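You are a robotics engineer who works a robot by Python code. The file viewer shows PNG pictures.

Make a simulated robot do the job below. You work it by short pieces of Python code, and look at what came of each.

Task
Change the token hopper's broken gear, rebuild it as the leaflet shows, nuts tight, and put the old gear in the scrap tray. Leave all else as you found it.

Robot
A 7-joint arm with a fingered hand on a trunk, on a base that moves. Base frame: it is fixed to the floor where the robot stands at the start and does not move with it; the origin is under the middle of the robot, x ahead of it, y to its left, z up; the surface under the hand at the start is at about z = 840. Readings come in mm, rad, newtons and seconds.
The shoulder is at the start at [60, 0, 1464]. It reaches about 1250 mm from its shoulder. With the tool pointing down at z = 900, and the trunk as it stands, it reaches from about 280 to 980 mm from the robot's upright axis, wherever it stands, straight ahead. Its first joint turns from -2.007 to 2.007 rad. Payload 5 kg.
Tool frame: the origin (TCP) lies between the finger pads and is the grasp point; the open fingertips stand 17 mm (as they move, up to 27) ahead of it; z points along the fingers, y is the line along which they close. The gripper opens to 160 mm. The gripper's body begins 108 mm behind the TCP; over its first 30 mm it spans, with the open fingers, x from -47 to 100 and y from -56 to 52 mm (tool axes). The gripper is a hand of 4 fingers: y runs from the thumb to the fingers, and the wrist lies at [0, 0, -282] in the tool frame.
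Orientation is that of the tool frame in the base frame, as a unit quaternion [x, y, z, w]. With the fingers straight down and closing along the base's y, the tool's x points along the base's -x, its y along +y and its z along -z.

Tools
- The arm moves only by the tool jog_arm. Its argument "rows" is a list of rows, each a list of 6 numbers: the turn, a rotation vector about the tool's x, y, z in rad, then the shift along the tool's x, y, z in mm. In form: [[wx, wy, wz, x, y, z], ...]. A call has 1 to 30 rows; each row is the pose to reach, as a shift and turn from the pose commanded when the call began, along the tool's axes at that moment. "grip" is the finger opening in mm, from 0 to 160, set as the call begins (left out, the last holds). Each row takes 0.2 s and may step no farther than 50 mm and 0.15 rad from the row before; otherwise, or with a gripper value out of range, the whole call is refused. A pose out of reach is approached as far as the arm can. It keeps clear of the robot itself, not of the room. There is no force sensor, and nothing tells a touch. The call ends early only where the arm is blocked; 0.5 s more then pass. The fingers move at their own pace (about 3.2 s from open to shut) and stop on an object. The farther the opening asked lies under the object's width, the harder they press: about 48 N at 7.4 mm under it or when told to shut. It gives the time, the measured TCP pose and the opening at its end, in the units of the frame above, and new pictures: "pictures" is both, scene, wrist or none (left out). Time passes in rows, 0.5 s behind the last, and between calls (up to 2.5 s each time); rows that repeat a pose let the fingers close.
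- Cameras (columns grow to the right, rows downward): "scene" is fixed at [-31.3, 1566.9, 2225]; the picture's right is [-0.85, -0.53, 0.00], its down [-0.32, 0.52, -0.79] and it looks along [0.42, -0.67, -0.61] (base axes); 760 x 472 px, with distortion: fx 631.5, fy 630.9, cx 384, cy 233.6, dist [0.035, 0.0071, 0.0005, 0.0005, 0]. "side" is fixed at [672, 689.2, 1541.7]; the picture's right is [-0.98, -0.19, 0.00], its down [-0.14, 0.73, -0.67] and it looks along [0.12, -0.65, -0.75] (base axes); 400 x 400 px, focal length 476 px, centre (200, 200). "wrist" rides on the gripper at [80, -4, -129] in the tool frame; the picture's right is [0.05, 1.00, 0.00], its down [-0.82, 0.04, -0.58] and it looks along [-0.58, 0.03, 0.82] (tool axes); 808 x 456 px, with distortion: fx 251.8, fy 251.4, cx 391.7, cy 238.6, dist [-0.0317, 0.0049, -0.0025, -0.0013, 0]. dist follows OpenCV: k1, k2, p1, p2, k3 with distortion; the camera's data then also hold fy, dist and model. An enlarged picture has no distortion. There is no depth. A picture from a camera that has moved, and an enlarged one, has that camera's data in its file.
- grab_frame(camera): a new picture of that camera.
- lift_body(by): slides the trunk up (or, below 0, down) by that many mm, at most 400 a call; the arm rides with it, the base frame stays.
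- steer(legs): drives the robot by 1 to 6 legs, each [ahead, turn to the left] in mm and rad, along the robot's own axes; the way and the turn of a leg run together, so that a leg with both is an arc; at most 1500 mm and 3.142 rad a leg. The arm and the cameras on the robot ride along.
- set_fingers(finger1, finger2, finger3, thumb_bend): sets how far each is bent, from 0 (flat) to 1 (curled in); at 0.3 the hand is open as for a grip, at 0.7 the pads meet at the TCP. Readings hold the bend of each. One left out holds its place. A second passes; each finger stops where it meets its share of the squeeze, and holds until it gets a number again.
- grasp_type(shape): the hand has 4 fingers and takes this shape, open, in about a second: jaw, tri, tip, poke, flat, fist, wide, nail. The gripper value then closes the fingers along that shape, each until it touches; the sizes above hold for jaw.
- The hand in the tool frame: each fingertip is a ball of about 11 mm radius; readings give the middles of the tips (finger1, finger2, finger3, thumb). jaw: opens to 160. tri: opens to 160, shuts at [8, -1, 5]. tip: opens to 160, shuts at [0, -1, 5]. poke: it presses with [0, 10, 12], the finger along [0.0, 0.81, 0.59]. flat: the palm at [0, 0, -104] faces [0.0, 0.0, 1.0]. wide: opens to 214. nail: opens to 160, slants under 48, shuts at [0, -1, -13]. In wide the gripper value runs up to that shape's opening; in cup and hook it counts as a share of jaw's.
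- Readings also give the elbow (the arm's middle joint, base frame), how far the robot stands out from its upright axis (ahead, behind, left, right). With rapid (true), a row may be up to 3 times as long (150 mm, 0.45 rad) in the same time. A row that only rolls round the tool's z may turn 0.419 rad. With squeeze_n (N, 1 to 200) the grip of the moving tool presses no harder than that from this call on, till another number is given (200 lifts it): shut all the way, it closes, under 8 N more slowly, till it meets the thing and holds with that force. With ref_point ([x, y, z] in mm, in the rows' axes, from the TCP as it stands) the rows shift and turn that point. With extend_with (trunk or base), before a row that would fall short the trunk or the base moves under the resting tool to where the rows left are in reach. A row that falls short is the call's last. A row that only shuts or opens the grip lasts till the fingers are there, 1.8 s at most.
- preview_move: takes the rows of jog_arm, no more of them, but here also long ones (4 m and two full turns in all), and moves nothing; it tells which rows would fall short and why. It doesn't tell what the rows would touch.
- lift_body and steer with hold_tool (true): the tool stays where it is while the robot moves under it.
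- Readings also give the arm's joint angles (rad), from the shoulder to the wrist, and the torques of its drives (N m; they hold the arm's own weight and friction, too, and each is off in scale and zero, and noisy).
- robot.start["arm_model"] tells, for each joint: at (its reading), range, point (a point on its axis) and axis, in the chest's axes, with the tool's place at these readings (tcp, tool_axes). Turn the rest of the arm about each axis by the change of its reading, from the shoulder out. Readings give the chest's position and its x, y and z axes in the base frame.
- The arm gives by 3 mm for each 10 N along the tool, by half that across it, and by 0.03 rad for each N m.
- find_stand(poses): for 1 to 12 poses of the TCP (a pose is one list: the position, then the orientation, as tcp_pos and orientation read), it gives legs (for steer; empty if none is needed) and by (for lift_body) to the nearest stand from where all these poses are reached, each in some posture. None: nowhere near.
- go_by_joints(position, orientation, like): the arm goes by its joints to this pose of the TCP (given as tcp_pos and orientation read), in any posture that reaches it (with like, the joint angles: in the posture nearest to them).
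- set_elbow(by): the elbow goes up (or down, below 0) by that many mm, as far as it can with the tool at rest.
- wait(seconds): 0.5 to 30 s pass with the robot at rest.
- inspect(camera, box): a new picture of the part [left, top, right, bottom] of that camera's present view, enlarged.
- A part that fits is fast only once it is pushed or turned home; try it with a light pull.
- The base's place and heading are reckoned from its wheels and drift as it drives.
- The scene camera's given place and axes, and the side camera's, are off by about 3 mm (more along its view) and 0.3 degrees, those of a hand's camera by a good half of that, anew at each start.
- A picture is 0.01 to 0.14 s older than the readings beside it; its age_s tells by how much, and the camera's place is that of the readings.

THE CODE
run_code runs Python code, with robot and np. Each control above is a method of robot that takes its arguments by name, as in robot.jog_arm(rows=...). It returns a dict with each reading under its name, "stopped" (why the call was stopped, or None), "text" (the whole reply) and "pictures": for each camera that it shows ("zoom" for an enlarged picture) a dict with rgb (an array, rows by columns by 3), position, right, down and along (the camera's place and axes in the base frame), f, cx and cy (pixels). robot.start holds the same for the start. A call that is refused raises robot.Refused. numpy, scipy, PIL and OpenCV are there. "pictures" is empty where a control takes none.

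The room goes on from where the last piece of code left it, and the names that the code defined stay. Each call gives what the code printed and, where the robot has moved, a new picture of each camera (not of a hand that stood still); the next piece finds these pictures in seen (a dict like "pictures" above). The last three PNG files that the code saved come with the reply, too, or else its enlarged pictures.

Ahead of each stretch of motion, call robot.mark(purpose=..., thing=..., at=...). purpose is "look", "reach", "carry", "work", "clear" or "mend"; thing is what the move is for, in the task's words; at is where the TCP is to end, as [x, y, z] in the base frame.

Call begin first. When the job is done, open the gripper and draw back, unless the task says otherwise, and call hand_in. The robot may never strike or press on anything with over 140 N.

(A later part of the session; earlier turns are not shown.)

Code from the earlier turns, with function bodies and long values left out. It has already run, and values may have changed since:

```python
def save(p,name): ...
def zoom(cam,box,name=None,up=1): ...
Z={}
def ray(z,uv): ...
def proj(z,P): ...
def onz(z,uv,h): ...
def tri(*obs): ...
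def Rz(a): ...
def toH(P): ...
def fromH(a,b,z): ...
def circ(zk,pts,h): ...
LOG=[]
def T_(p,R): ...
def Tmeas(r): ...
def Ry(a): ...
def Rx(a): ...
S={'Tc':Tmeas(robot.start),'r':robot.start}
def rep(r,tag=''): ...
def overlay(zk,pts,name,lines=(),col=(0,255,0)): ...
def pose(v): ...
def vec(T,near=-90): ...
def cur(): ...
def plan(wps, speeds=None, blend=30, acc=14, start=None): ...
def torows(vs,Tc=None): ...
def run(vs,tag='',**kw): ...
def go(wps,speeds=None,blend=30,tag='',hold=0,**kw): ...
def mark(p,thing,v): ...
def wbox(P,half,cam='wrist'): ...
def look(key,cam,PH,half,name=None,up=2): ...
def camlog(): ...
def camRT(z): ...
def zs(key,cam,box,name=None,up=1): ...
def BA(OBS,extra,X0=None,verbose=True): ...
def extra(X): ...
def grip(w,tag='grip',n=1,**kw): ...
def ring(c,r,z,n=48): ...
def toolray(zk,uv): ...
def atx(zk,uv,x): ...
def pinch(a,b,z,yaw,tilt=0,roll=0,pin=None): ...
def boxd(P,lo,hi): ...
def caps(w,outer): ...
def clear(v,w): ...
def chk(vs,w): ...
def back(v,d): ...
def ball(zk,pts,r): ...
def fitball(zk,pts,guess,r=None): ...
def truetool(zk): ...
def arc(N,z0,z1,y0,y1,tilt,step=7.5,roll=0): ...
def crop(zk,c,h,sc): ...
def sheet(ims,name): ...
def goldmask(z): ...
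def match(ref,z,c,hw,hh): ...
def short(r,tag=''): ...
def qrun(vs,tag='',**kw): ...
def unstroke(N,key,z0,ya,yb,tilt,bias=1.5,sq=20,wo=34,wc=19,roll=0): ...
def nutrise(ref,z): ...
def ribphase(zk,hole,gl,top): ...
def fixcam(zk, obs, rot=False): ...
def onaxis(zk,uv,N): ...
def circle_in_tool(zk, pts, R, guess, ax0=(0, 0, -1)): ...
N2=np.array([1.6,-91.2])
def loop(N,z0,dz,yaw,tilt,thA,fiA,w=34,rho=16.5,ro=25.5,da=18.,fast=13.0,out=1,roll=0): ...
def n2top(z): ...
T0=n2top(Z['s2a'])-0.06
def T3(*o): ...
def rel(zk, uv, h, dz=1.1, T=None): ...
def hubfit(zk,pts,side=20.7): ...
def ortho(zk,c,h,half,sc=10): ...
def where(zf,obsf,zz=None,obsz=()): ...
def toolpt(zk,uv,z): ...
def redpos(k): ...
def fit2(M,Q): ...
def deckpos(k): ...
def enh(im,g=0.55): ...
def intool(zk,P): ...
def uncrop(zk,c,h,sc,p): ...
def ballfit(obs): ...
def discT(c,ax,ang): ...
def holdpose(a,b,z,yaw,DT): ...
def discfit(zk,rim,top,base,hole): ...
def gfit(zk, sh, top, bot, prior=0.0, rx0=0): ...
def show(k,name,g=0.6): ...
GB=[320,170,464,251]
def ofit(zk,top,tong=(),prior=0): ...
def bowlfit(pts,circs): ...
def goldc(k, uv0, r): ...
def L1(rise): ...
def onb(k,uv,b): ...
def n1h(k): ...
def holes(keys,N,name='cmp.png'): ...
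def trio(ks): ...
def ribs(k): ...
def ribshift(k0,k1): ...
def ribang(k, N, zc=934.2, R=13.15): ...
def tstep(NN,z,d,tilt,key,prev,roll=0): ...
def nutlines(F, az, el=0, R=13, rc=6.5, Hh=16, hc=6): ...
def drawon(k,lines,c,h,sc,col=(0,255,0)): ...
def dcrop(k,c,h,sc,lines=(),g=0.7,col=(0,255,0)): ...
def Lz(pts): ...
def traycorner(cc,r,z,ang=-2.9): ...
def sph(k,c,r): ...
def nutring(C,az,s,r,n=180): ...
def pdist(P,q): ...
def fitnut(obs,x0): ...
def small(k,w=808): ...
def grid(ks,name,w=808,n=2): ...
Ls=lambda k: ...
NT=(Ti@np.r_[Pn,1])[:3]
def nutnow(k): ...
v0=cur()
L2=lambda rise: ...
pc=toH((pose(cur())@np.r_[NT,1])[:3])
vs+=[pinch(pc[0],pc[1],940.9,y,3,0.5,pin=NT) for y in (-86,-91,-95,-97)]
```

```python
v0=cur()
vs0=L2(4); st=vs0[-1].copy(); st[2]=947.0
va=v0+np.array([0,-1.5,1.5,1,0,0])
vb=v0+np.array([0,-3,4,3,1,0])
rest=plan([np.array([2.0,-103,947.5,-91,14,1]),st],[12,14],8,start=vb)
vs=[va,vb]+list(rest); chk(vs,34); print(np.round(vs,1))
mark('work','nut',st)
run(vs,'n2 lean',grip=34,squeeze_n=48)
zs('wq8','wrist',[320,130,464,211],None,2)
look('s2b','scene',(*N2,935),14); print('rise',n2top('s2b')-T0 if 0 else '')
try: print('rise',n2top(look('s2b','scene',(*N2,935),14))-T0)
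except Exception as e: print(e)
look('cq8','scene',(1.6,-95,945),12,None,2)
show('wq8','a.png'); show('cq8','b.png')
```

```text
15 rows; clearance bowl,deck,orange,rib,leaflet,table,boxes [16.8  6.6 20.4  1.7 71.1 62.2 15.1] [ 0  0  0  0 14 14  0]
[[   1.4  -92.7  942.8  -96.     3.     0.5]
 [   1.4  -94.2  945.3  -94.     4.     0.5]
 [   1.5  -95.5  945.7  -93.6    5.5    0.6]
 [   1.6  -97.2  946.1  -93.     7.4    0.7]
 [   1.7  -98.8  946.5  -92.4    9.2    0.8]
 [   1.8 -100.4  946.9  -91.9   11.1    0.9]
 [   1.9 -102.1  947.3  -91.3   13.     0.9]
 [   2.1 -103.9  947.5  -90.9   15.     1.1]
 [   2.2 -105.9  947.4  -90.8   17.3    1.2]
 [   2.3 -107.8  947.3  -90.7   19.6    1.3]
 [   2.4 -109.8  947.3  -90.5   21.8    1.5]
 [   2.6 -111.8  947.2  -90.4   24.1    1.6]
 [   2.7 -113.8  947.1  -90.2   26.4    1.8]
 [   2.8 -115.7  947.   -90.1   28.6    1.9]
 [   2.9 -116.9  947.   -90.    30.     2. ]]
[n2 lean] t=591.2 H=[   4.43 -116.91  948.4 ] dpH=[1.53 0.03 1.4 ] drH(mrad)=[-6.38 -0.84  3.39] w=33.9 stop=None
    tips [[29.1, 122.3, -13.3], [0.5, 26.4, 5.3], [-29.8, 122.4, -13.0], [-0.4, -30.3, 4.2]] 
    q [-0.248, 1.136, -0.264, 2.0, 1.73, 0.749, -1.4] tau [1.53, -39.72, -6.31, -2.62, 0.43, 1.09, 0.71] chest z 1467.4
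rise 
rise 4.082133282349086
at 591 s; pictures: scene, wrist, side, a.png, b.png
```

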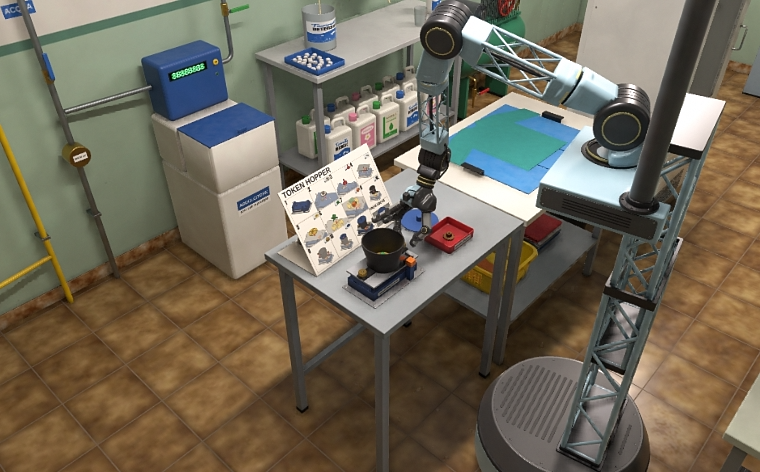

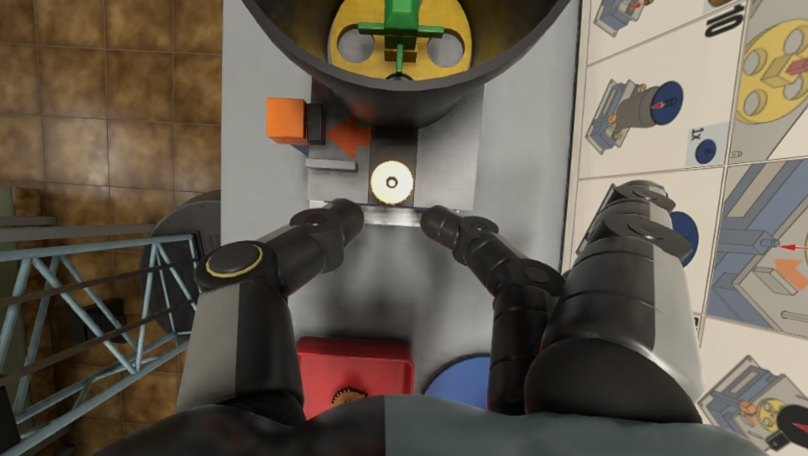

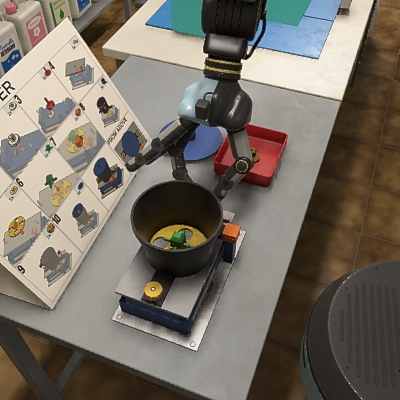

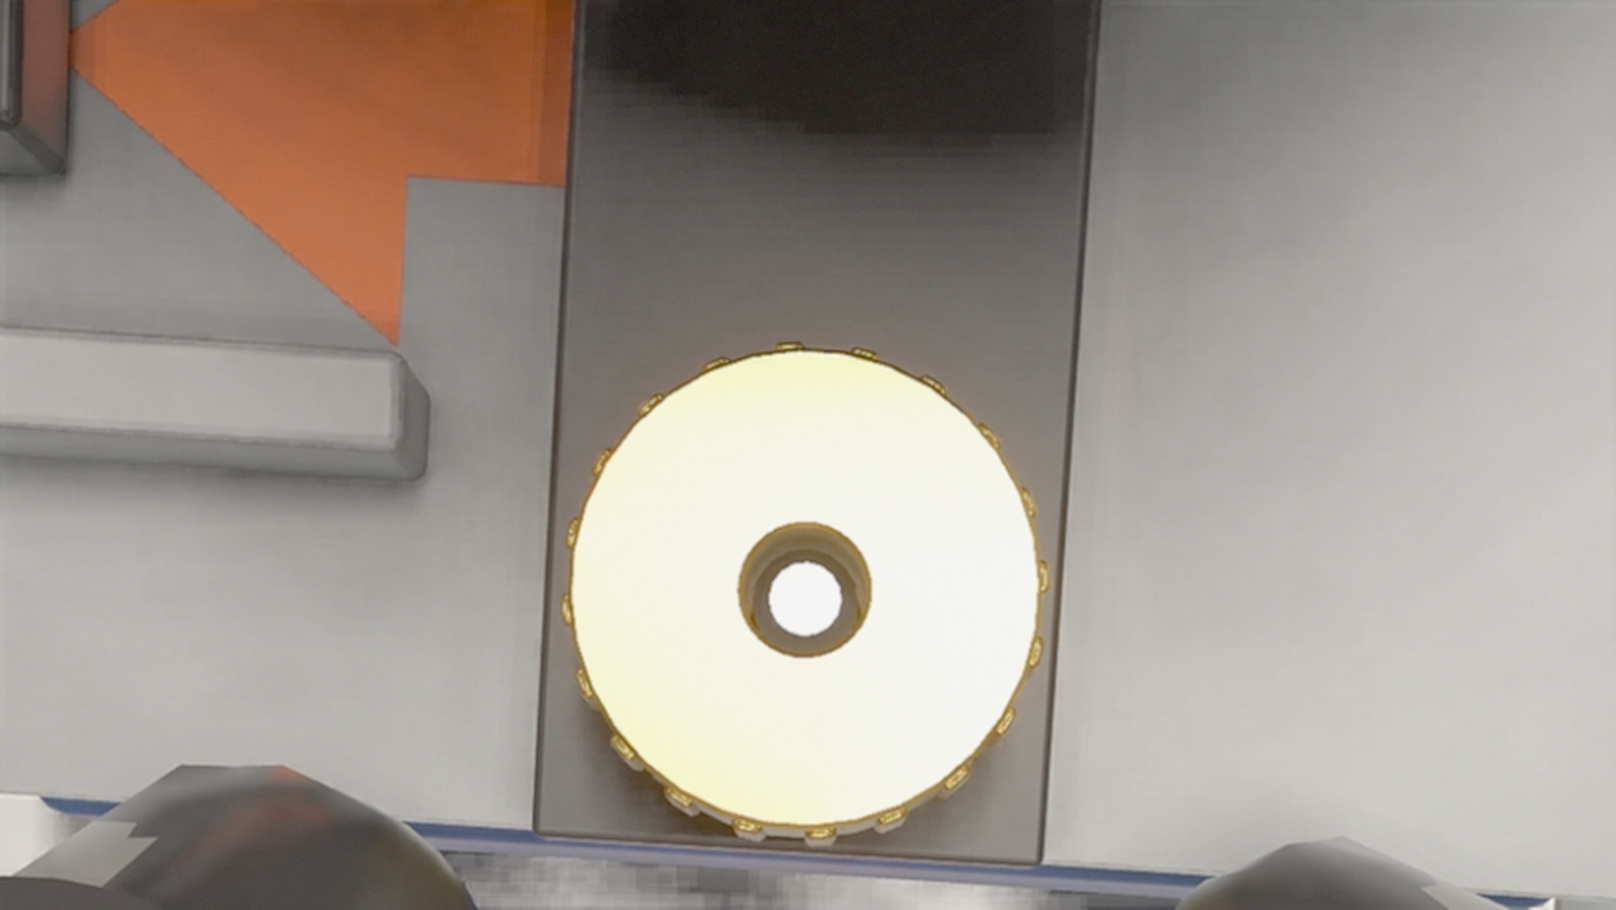

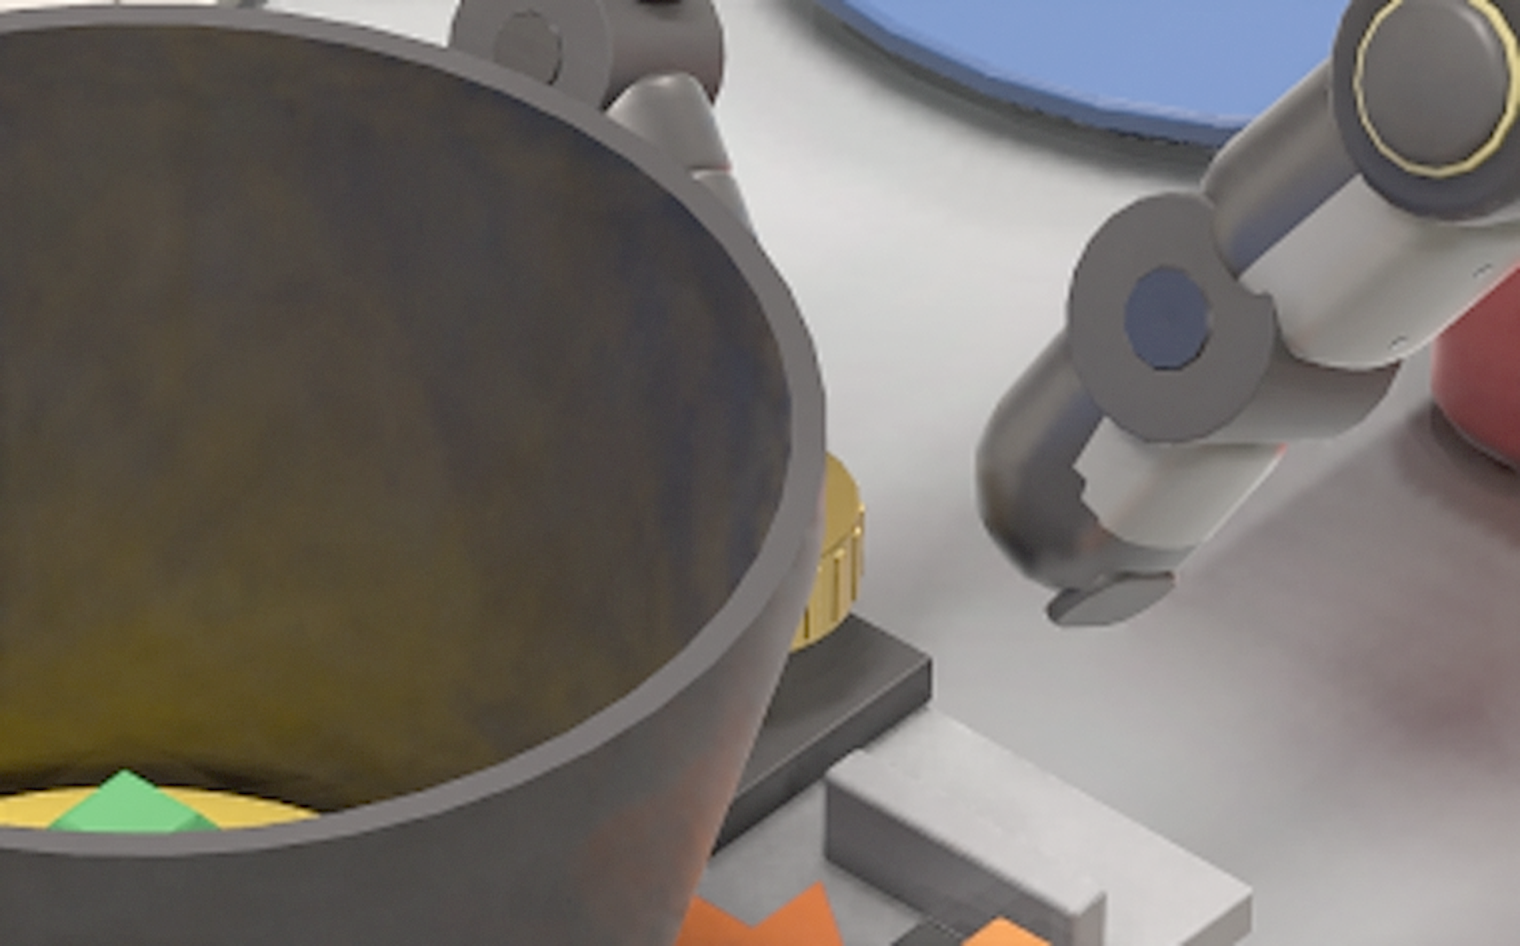

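```python
print(cur(),S['r']['time_s'])
def rise2(): return n2top(look('s2b','scene',(*N2,935),14))-T0
r0=rise2(); print('before',r0)
vs=L2(r0); chk(vs,34)
mark('work','nut',vs[-1])
run(vs,'n2 loop')
print('rise',rise2())
zs('wq9','wrist',[320,130,464,211],None,2)
look('cq9','scene',(1.6,-95,945),12,None,2)
grid(['wq8','wq9','cq8','cq9'],'a.png')
```

```text
[   2.9  -116.94  947.    -90.     30.      2.  ] 591.2
before 4.1085946855224345
23 rows; clearance bowl,deck,orange,rib,leaflet,table,boxes [ 6.9  1.9  5.4  5.  53.4 62.  16.8] [12 13 12 13  2 22 13]
[n2 loop] t=596.2 H=[   4.2  -116.24  948.6 ] dpH=[1.3  0.7  1.81] drH(mrad)=[-2.17 -1.8   3.06] w=33.4 stop=None
    tips [[29.1, 122.3, -13.3], [-0.1, 25.3, 5.7], [-29.8, 122.4, -13.0], [0.4, -29.2, 3.6]] 
    q [-0.248, 1.136, -0.264, 2.002, 1.733, 0.754, -1.403] tau [1.38, -40.29, -6.33, -2.02, 0.59, 0.98, 0.65] chest z 1465.5
rise 3.447059606188703
at 596 s; pictures: scene, wrist, side, a.png
```

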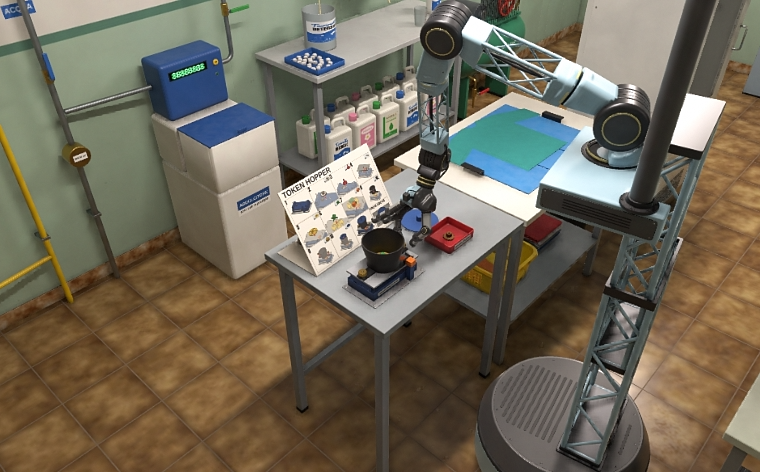

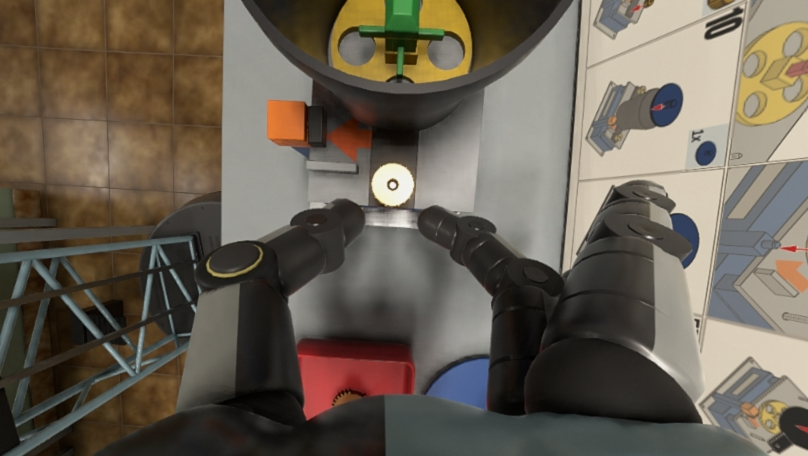

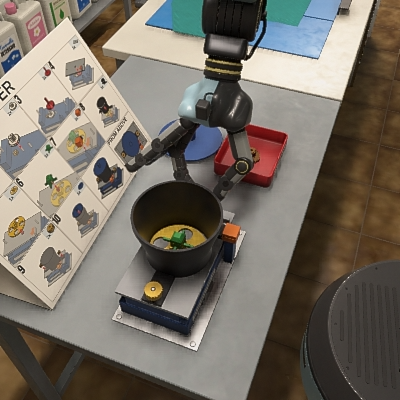

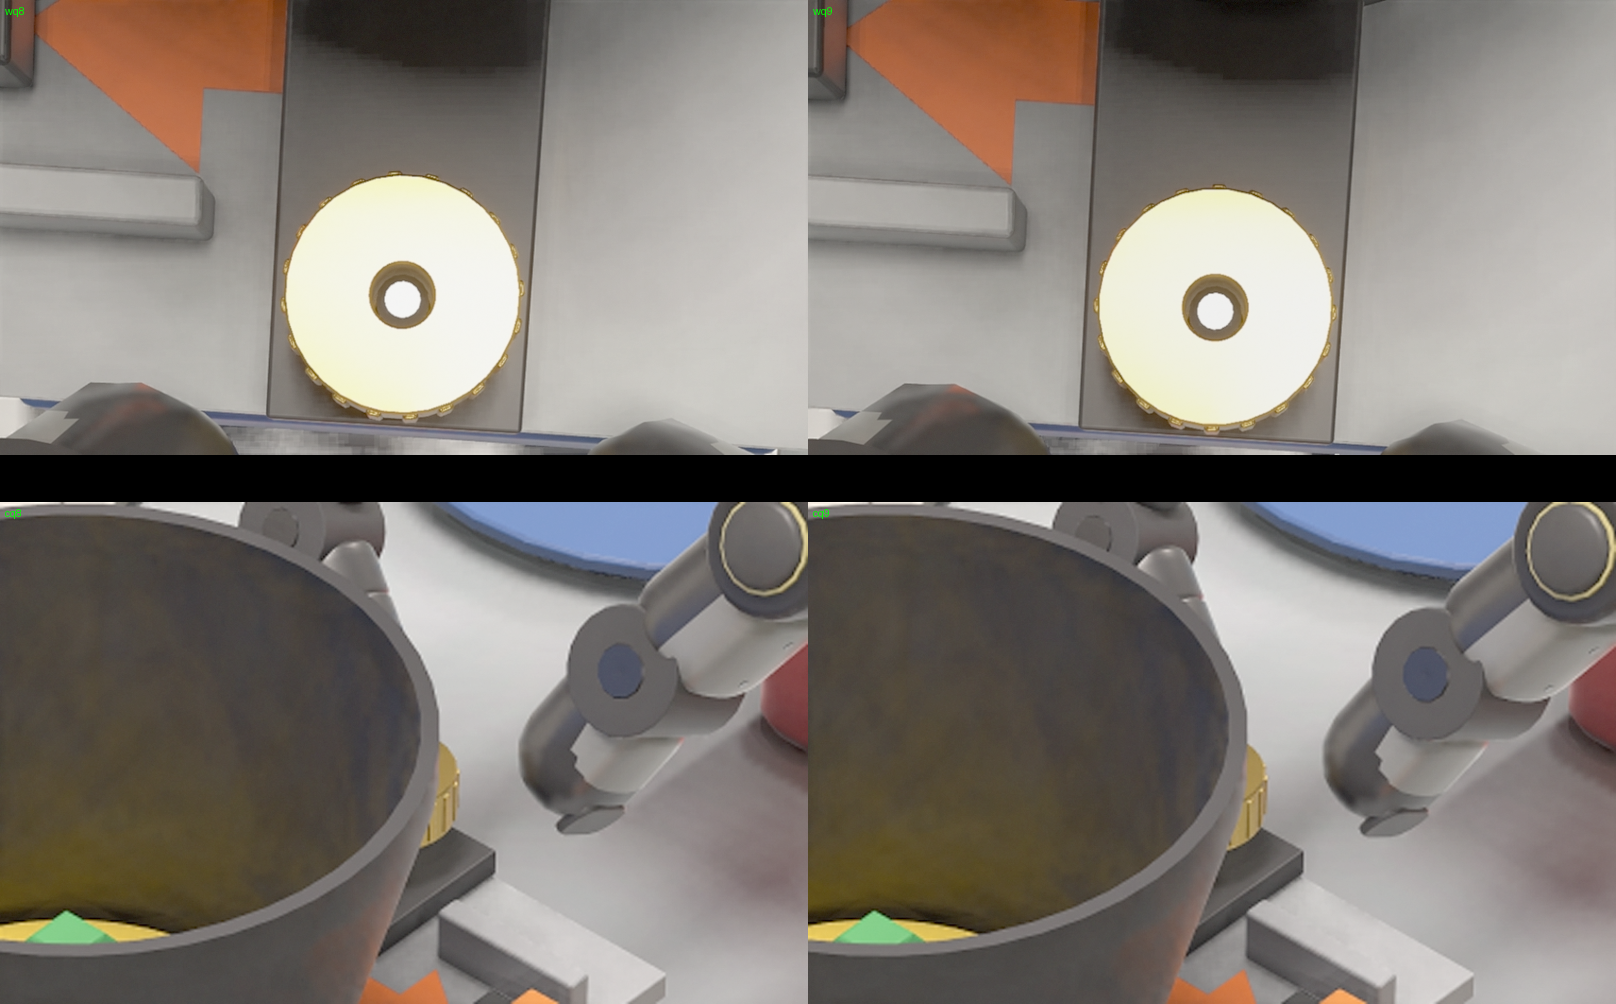

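```python
r=3.45
for i in range(6):
    vs=L2(r)
    mark('work','nut',vs[-1])
    s=qrun(vs,'n2 loop'); LOG.append({'tag':'n2 loop','Tc':S['Tc'],'Tm':S['Tc'],'r':S['r']}) if 0 else None
    rn=rise2(); print(i,s,round(rn,2))
    stop=(r-rn<0.25) or rn<0.3 or S['r']['stopped']
    r=rn
    if stop: break
zs('wq10','wrist',[320,130,464,211],None,2)
look('cq10','scene',(1.6,-95,945),12,None,2)
grid(['wq9','wq10','cq9','cq10'],'a.png')
```

```text
0 dp=[0.91 0.63 1.37] drz=3 w=32.4 tau7=0.71 2.79
1 dp=[0.56 1.38 1.13] drz=3 w=32.6 tau7=0.7 2.36
2 dp=[0.05 0.87 0.57] drz=3 w=33.4 tau7=0.68 1.78
3 dp=[-1.27  0.32  1.29] drz=3 w=32.5 tau7=0.71 1.2
4 dp=[ 0.41 -0.48  1.61] drz=3 w=32.2 tau7=0.67 0.62
5 dp=[0.61 0.06 2.63] drz=3 w=33.9 tau7=0.62 0.11
at 626 s; pictures: scene, wrist, side, a.png
```

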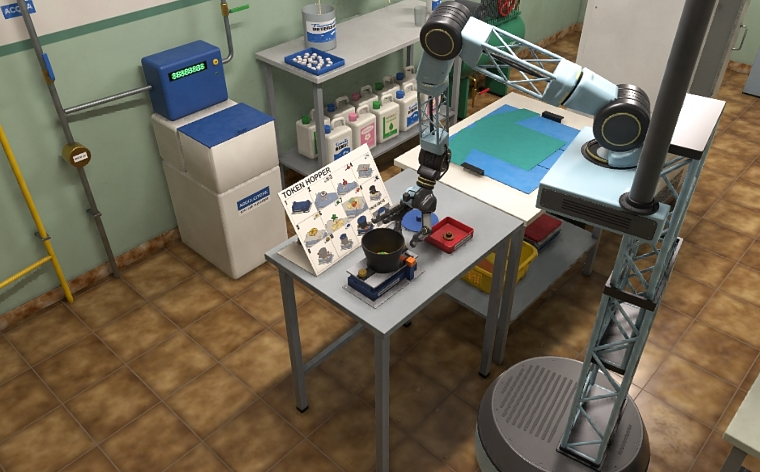

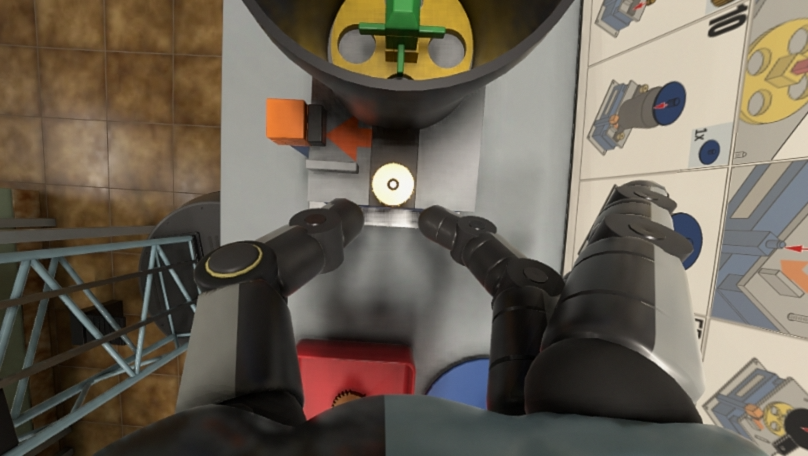

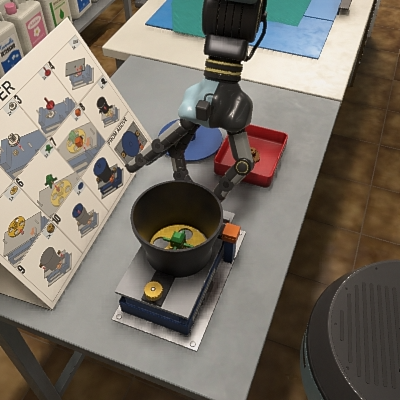

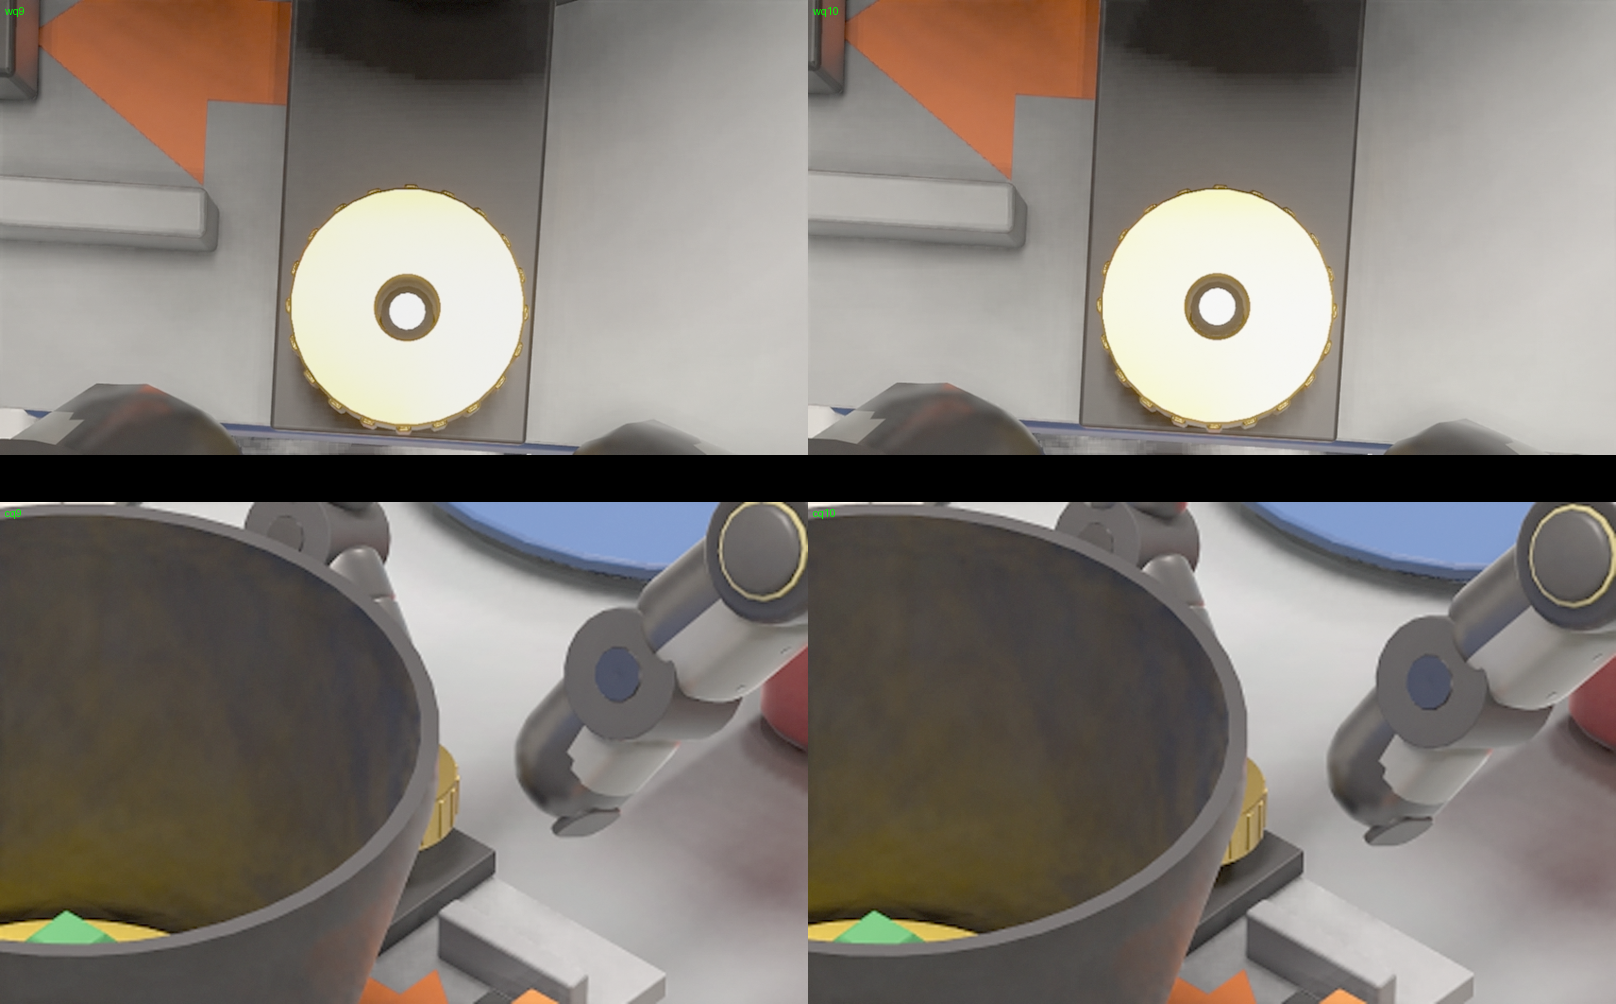

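```python
for i,e in enumerate(LOG[:110]):
    v=vec(e['Tc'],0)
    if abs(v[0])<8 and abs(v[1]+93)<8 and v[2]<946 and v[4]>10:
        print(i,e['tag'],np.round(v,1).tolist(),np.round(toH(e['Tm'][:3,3]),1).tolist(),e['r']['gripper_width'],np.round(e['r']['fingertips'],1)[[1,3]].tolist())
for y in (-52,-58,-62,-66,-80,-89,-93):
    print(y,end=' '); chk([pinch(*N2,936.0,y,30,0)],24)
print([k for k in Z if k.startswith('w8') or k.startswith('w9') or k.startswith('w7')])
Tt=truetool('wq10'); print(toH(onz(Z['wq10'],(818,613),939.4)),toH(Tt[:3,3]),cur())
```

```text
61 at nut2 [1.6, -93.3, 940.2, -89.0, 30.0, 0.0] [1.9, -94.8, 942.8] 33.0 [[-0.3, 27.0, 6.3], [-0.1, -29.6, 3.5]]
62 pinch [1.6, -93.3, 940.2, -89.0, 30.0, 0.0] [1.3, -93.2, 942.0] 24.9 [[-0.3, 19.9, 5.0], [-0.1, -21.2, 2.1]]
63 stroke n2 [2.5, -93.1, 940.4, -66.0, 30.0, 0.0] [2.5, -93.5, 942.2] 24.8 [[-0.3, 19.9, 5.0], [-0.1, -21.2, 2.1]]
-52 1 rows; clearance bowl,deck,orange,rib,leaflet,table,boxes [-10.9   1.3  41.9  13.9  75.2  57.4  13. ] [0 0 0 0 0 0 0]
-58 1 rows; clearance bowl,deck,orange,rib,leaflet,table,boxes [-4.4  1.4 39.5 11.8 71.3 57.4 12.8] [0 0 0 0 0 0 0]
-62 1 rows; clearance bowl,deck,orange,rib,leaflet,table,boxes [ 1.3  1.6 37.9 10.4 69.4 57.4 12.8] [0 0 0 0 0 0 0]
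-66 1 rows; clearance bowl,deck,orange,rib,leaflet,table,boxes [ 6.9  1.7 36.4  8.9 68.  57.4 12.8] [0 0 0 0 0 0 0]
-80 1 rows; clearance bowl,deck,orange,rib,leaflet,table,boxes [25.1  2.2 31.2  4.  67.2 57.4 12.8] [0 0 0 0 0 0 0]
-89 1 rows; clearance bowl,deck,orange,rib,leaflet,table,boxes [28.2  2.3 27.8  1.1 70.2 57.4 12.8] [0 0 0 0 0 0 0]
-93 1 rows; clearance bowl,deck,orange,rib,leaflet,table,boxes [28.4  2.3 26.2 -0.1 72.3 57.4 12.8] [0 0 0 0 0 0 0]
['w7', 'w7in', 'w7o', 'w8a', 'w8b', 'w8c', 'w9']
[  1.62 -91.95 939.4 ] [   2.59 -116.98  946.19] [   2.9  -116.94  944.87  -90.     30.      2.  ]
at 626 s; pictures: none, as the robot has not moved
```

```python
vs=L2(0.1)
mark('work','nut',vs[-1])
print(qrun(vs,'n2 loop')); print('rise',rise2())
zs('wq11','wrist',[320,130,464,211],None,2)
vp=pinch(1.4,-91.6,936.0,-65,30,0)
vs=plan([pinch(1.6,-100,939.5,-72,30,0.5),vp],[16,9],6); chk(vs,34); print(np.round(vs,1))
mark('work','nut',vp)
run(vs,'n2 to pinch')
zs('u0','wrist',GB,None,2); show('u0','a.png'); grid(['wq10','wq11'],'b.png')
```

```text
dp=[-0.73 -0.39  0.31] drz=3 w=33.4 tau7=0.68
rise -0.12522982221344492
12 rows; clearance bowl,deck,orange,rib,leaflet,table,boxes [ 5.5  3.3 35.9 11.3 67.7 57.4 12.8] [11 11 11 11  4 11 11]
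[[   2.8 -115.5  944.4  -88.2   30.     1.9]
 [   2.7 -113.3  944.2  -85.6   30.     1.6]
 [   2.7 -111.1  944.   -82.9   30.     1.4]
 [   2.6 -108.9  943.8  -80.3   30.     1.2]
 [   2.5 -106.7  943.6  -77.7   30.     1. ]
 [   2.4 -104.5  943.4  -75.    30.     0.8]
 [   2.3 -102.3  943.1  -72.4   30.     0.5]
 [   2.3 -100.4  942.5  -70.7   30.     0.4]
 [   2.3  -98.6  941.7  -69.2   30.     0.3]
 [   2.3  -96.7  941.   -67.7   30.     0.2]
 [   2.3  -94.9  940.2  -66.2   30.     0.1]
 [   2.3  -93.5  939.6  -65.    30.     0. ]]
[n2 to pinch] t=634.1 H=[  2.35 -93.59 941.1 ] dpH=[ 0.06 -0.08  1.46] drH(mrad)=[ 2.67  4.76 -0.03] w=34.3 stop=None
    tips [[29.1, 122.3, -13.3], [0.6, 27.4, 6.0], [-29.2, 123.7, -13.0], [-0.5, -30.2, 4.4]] 
    q [-0.314, 1.18, -0.309, 1.859, 1.415, 0.824, -1.426] tau [1.87, -42.11, -7.56, -3.85, 0.52, 1.08, 0.74] chest z 1465.6
at 634 s; pictures: scene, wrist, side, a.png, b.png
```

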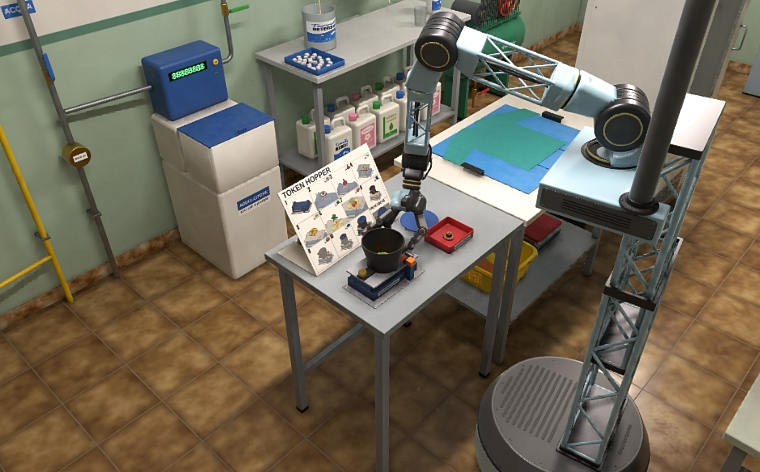

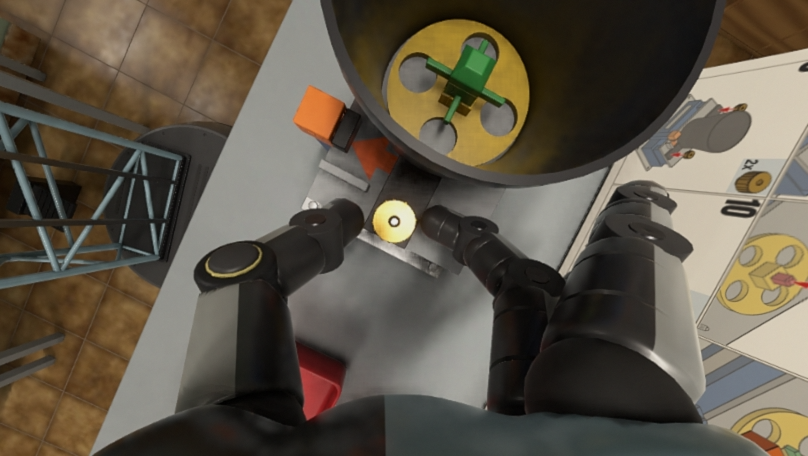

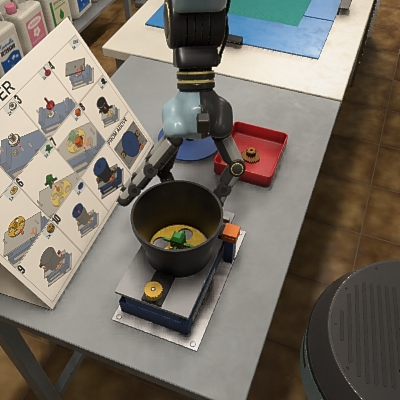

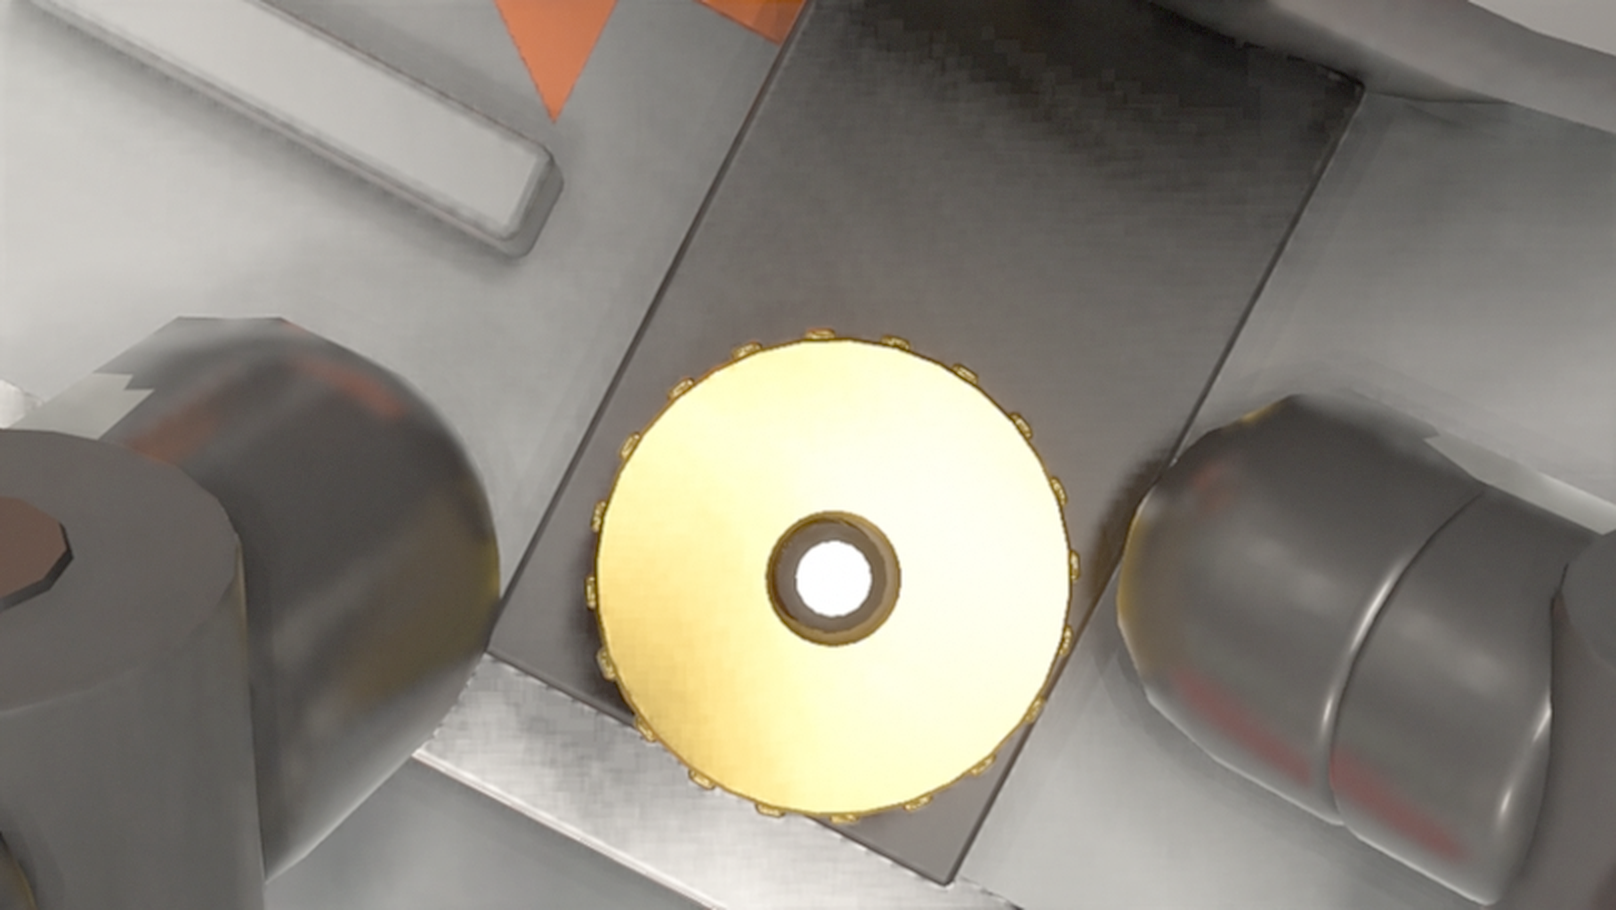

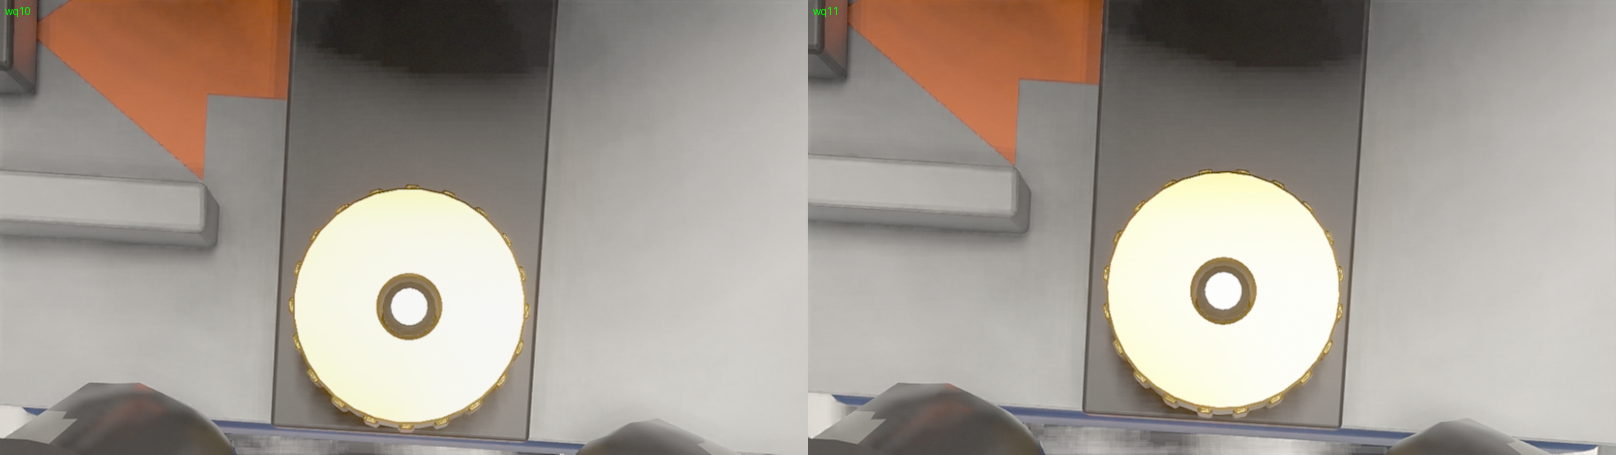

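```python
from scipy import ndimage as ndi
def ribph(k,guess=None):
    z=Z[k]; im=np.asarray(z['rgb']).astype(float)
    g=im.min(2)
    c0=np.array(guess if guess is not None else (408,292))
    # stud top: bright disc inside the dark hole
    yy,xx=np.mgrid[:im.shape[0],:im.shape[1]]
    lum=im.mean(2); dark=(lum<0.55*np.percentile(lum[np.hypot(xx-c0[0],yy-c0[1])<80],70))&(np.hypot(xx-c0[0],yy-c0[1])<62)
    lab,n=ndi.label(dark); j=1+np.argmax(ndi.sum(dark,lab,range(1,n+1))); hole=ndi.binary_fill_holes(lab==j)
    cy,cx=ndi.center_of_mass(hole)
    C=toH(onz(z,(2*cx+1,2*cy+1),939.2))
    az=np.radians(np.arange(0,360,0.5)); yel=im[...,0]-im[...,2]
    sig=0
    for r in (13.1,13.25,13.4):
        P=np.array([fromH(C[0]+r*np.cos(t),C[1]+r*np.sin(t),938.4) for t in az]); uv=proj(k,P)/2-0.5
        sig=sig+ndi.map_coordinates(yel,[uv[:,1],uv[:,0]],order=1)
    yaw=cur()[3] if z['st']==S.get('_st',z['st']) else 0
    out=[]
    for a0 in (180+yaw,yaw):
        d=(np.degrees(az)-a0+180)%360-180; w=np.cos(np.radians(np.clip(d/45*90,-90,90)))**2
        s=sig-ndi.uniform_filter1d(sig,36,mode='wrap')
        out.append((w*s*np.exp(1j*20*az)).sum())
    ph=[np.degrees(np.angle(o))/20%18 for o in out]
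    return np.round(C[:2],2),np.round(ph,1),np.round(np.abs(out)).tolist(),(round(2*cx+1),round(2*cy+1))
print('u0',ribph('u0',(416,289)))
NC=(2.4,-90.8)
vp=pinch(*NC,935.9,-65,30,0)
mark('work','nut',vp)
run([vp]*5,'n2 pinch',grip=0,squeeze_n=48)
zs('u1','wrist',GB,None,2); print('u1',ribph('u1'))
vs=[pinch(*NC,935.9,y,30,0) for y in (-68,-73,-77)]
run(vs,'n2 tight')
zs('u2','wrist',GB,None,2); print('u2',ribph('u2'))
grid(['u1','u2'],'a.png')
```

```text
u0 (array([  2.6 , -90.79]), array([12.6, 12.3]), [3267.0, 3837.0], (833, 579))
[n2 pinch] t=635.5 H=[  2.53 -91.31 939.8 ] dpH=[-0.76  1.39  0.26] drH(mrad)=[ 3.75  2.62 -1.95] w=20.1 stop=None
    tips [[29.8, 111.2, -4.4], [0.3, 16.4, 3.7], [-30.0, 107.8, -1.0], [0.1, -20.2, 2.0]] 
    q [-0.314, 1.182, -0.307, 1.855, 1.417, 0.822, -1.426] tau [2.65, -43.65, -8.14, -4.27, 0.85, 0.89, 0.71] chest z 1465.6
u1 (array([  2.47, -92.46]), array([12.4, 11.9]), [3491.0, 4391.0], (805, 594))
[n2 tight] t=636.6 H=[  2.13 -91.39 940.  ] dpH=[-0.74  1.46  0.46] drH(mrad)=[-0.81 -2.92 -2.26] w=19.9 stop=None
    tips [[30.1, 98.7, 2.9], [0.3, 16.4, 3.7], [-30.3, 98.2, 3.8], [0.1, -20.2, 2.0]] 
    q [-0.29, 1.157, -0.272, 1.934, 1.609, 0.766, -1.436] tau [1.16, -45.02, -6.03, -4.84, 1.01, 1.99, 0.81] chest z 1464.8
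u2 (array([  1.52, -91.54]), array([1.2, 1. ]), [3236.0, 3942.0], (804, 596))
at 637 s; pictures: scene, wrist, side, a.png
```

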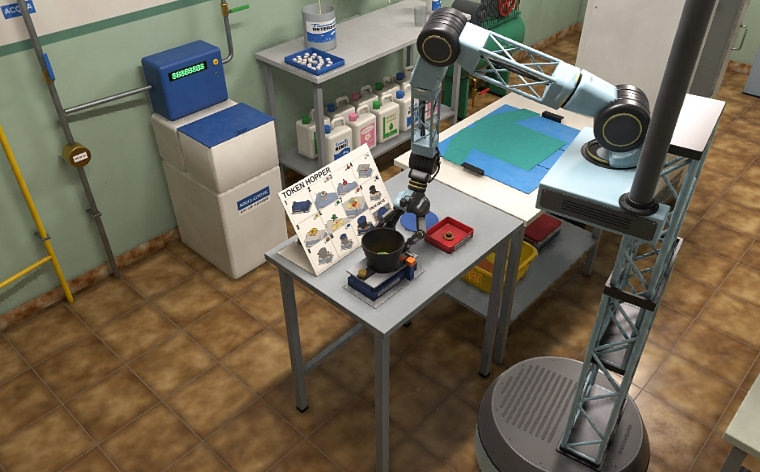

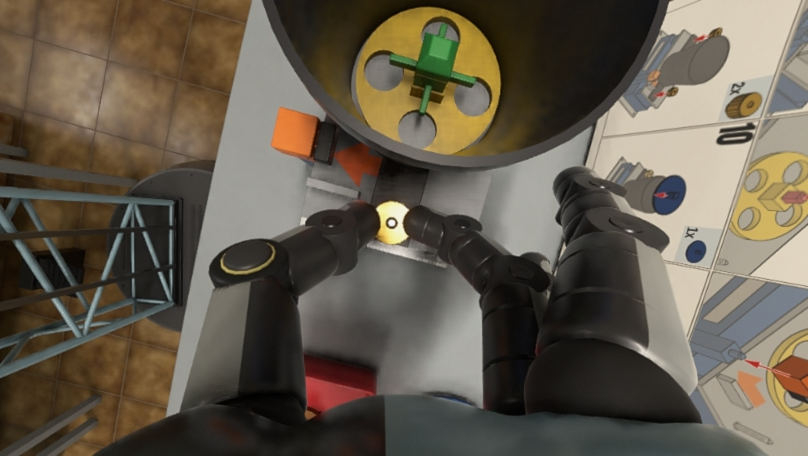

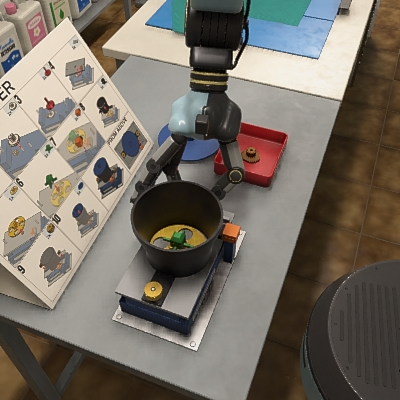

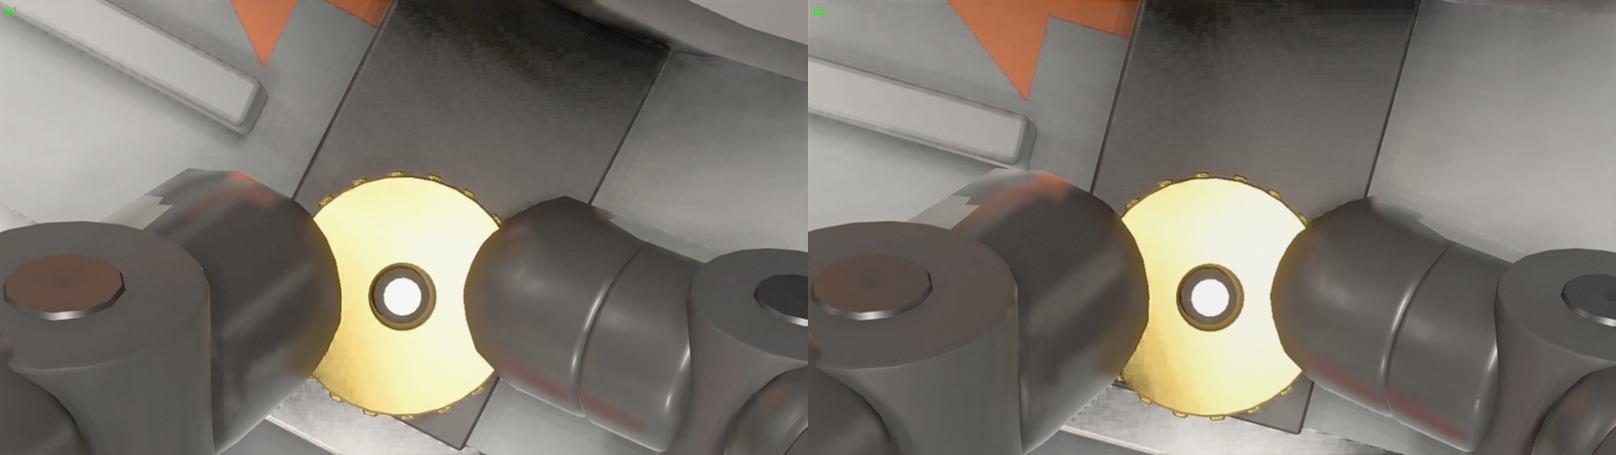

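```python
print([(e['tag'],e['r']['gripper_width'],round(toH(e['Tm'][:3,3])[2],1)) for e in LOG[211:227]])
vs=[pinch(*NC,935.9,y,30,0) for y in (-80,-85,-89)]
mark('work','nut',vs[-1])
run(vs,'n2 tight')
zs('u3','wrist',GB,None,2); print('u3',ribph('u3'))
grid(['u2','u3'],'a.png')
```

```text
[('n1-to-pinch', 33.7, np.float64(939.9)), ('n1-pinch', 22.7, np.float64(939.8)), ('n1-tight', 22.7, np.float64(939.9)), ('n1-tight', 22.7, np.float64(939.9)), ('n1-tight', 22.7, np.float64(939.9)), ('n1-tight', 22.7, np.float64(941.3)), ('n1-back', 33.8, np.float64(941.8)), ('n1-pinch', 22.7, np.float64(941.0)), ('n1-tight', 22.6, np.float64(940.7)), ('n1-tight', 22.5, np.float64(941.3)), ('n1-tight', 22.5, np.float64(941.3)), ('n1-tight', 22.0, np.float64(941.3)), ('tight', 22.0, np.float64(941.2)), ('n1-back', 32.9, np.float64(941.2)), ('n1-pinch', 22.5, np.float64(939.8)), ('tight', 22.2, np.float64(939.8))]
[n2 tight] t=637.5 H=[  3.19 -93.22 938.7 ] dpH=[ 0.76 -0.32 -0.84] drH(mrad)=[-3.73 -3.12  4.92] w=20.1 stop=None
    tips [[30.0, 95.3, 5.5], [0.3, 16.4, 3.7], [-30.5, 96.9, 4.3], [0.1, -20.2, 2.0]] 
    q [-0.271, 1.141, -0.234, 2.002, 1.817, 0.723, -1.461] tau [1.64, -42.58, -6.73, -3.23, 0.99, 1.37, 0.82] chest z 1464.9
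u3 (array([  2.69, -91.91]), array([8.3, 8. ]), [3297.0, 4467.0], (806, 593))
at 638 s; pictures: scene, wrist, side, a.png
```

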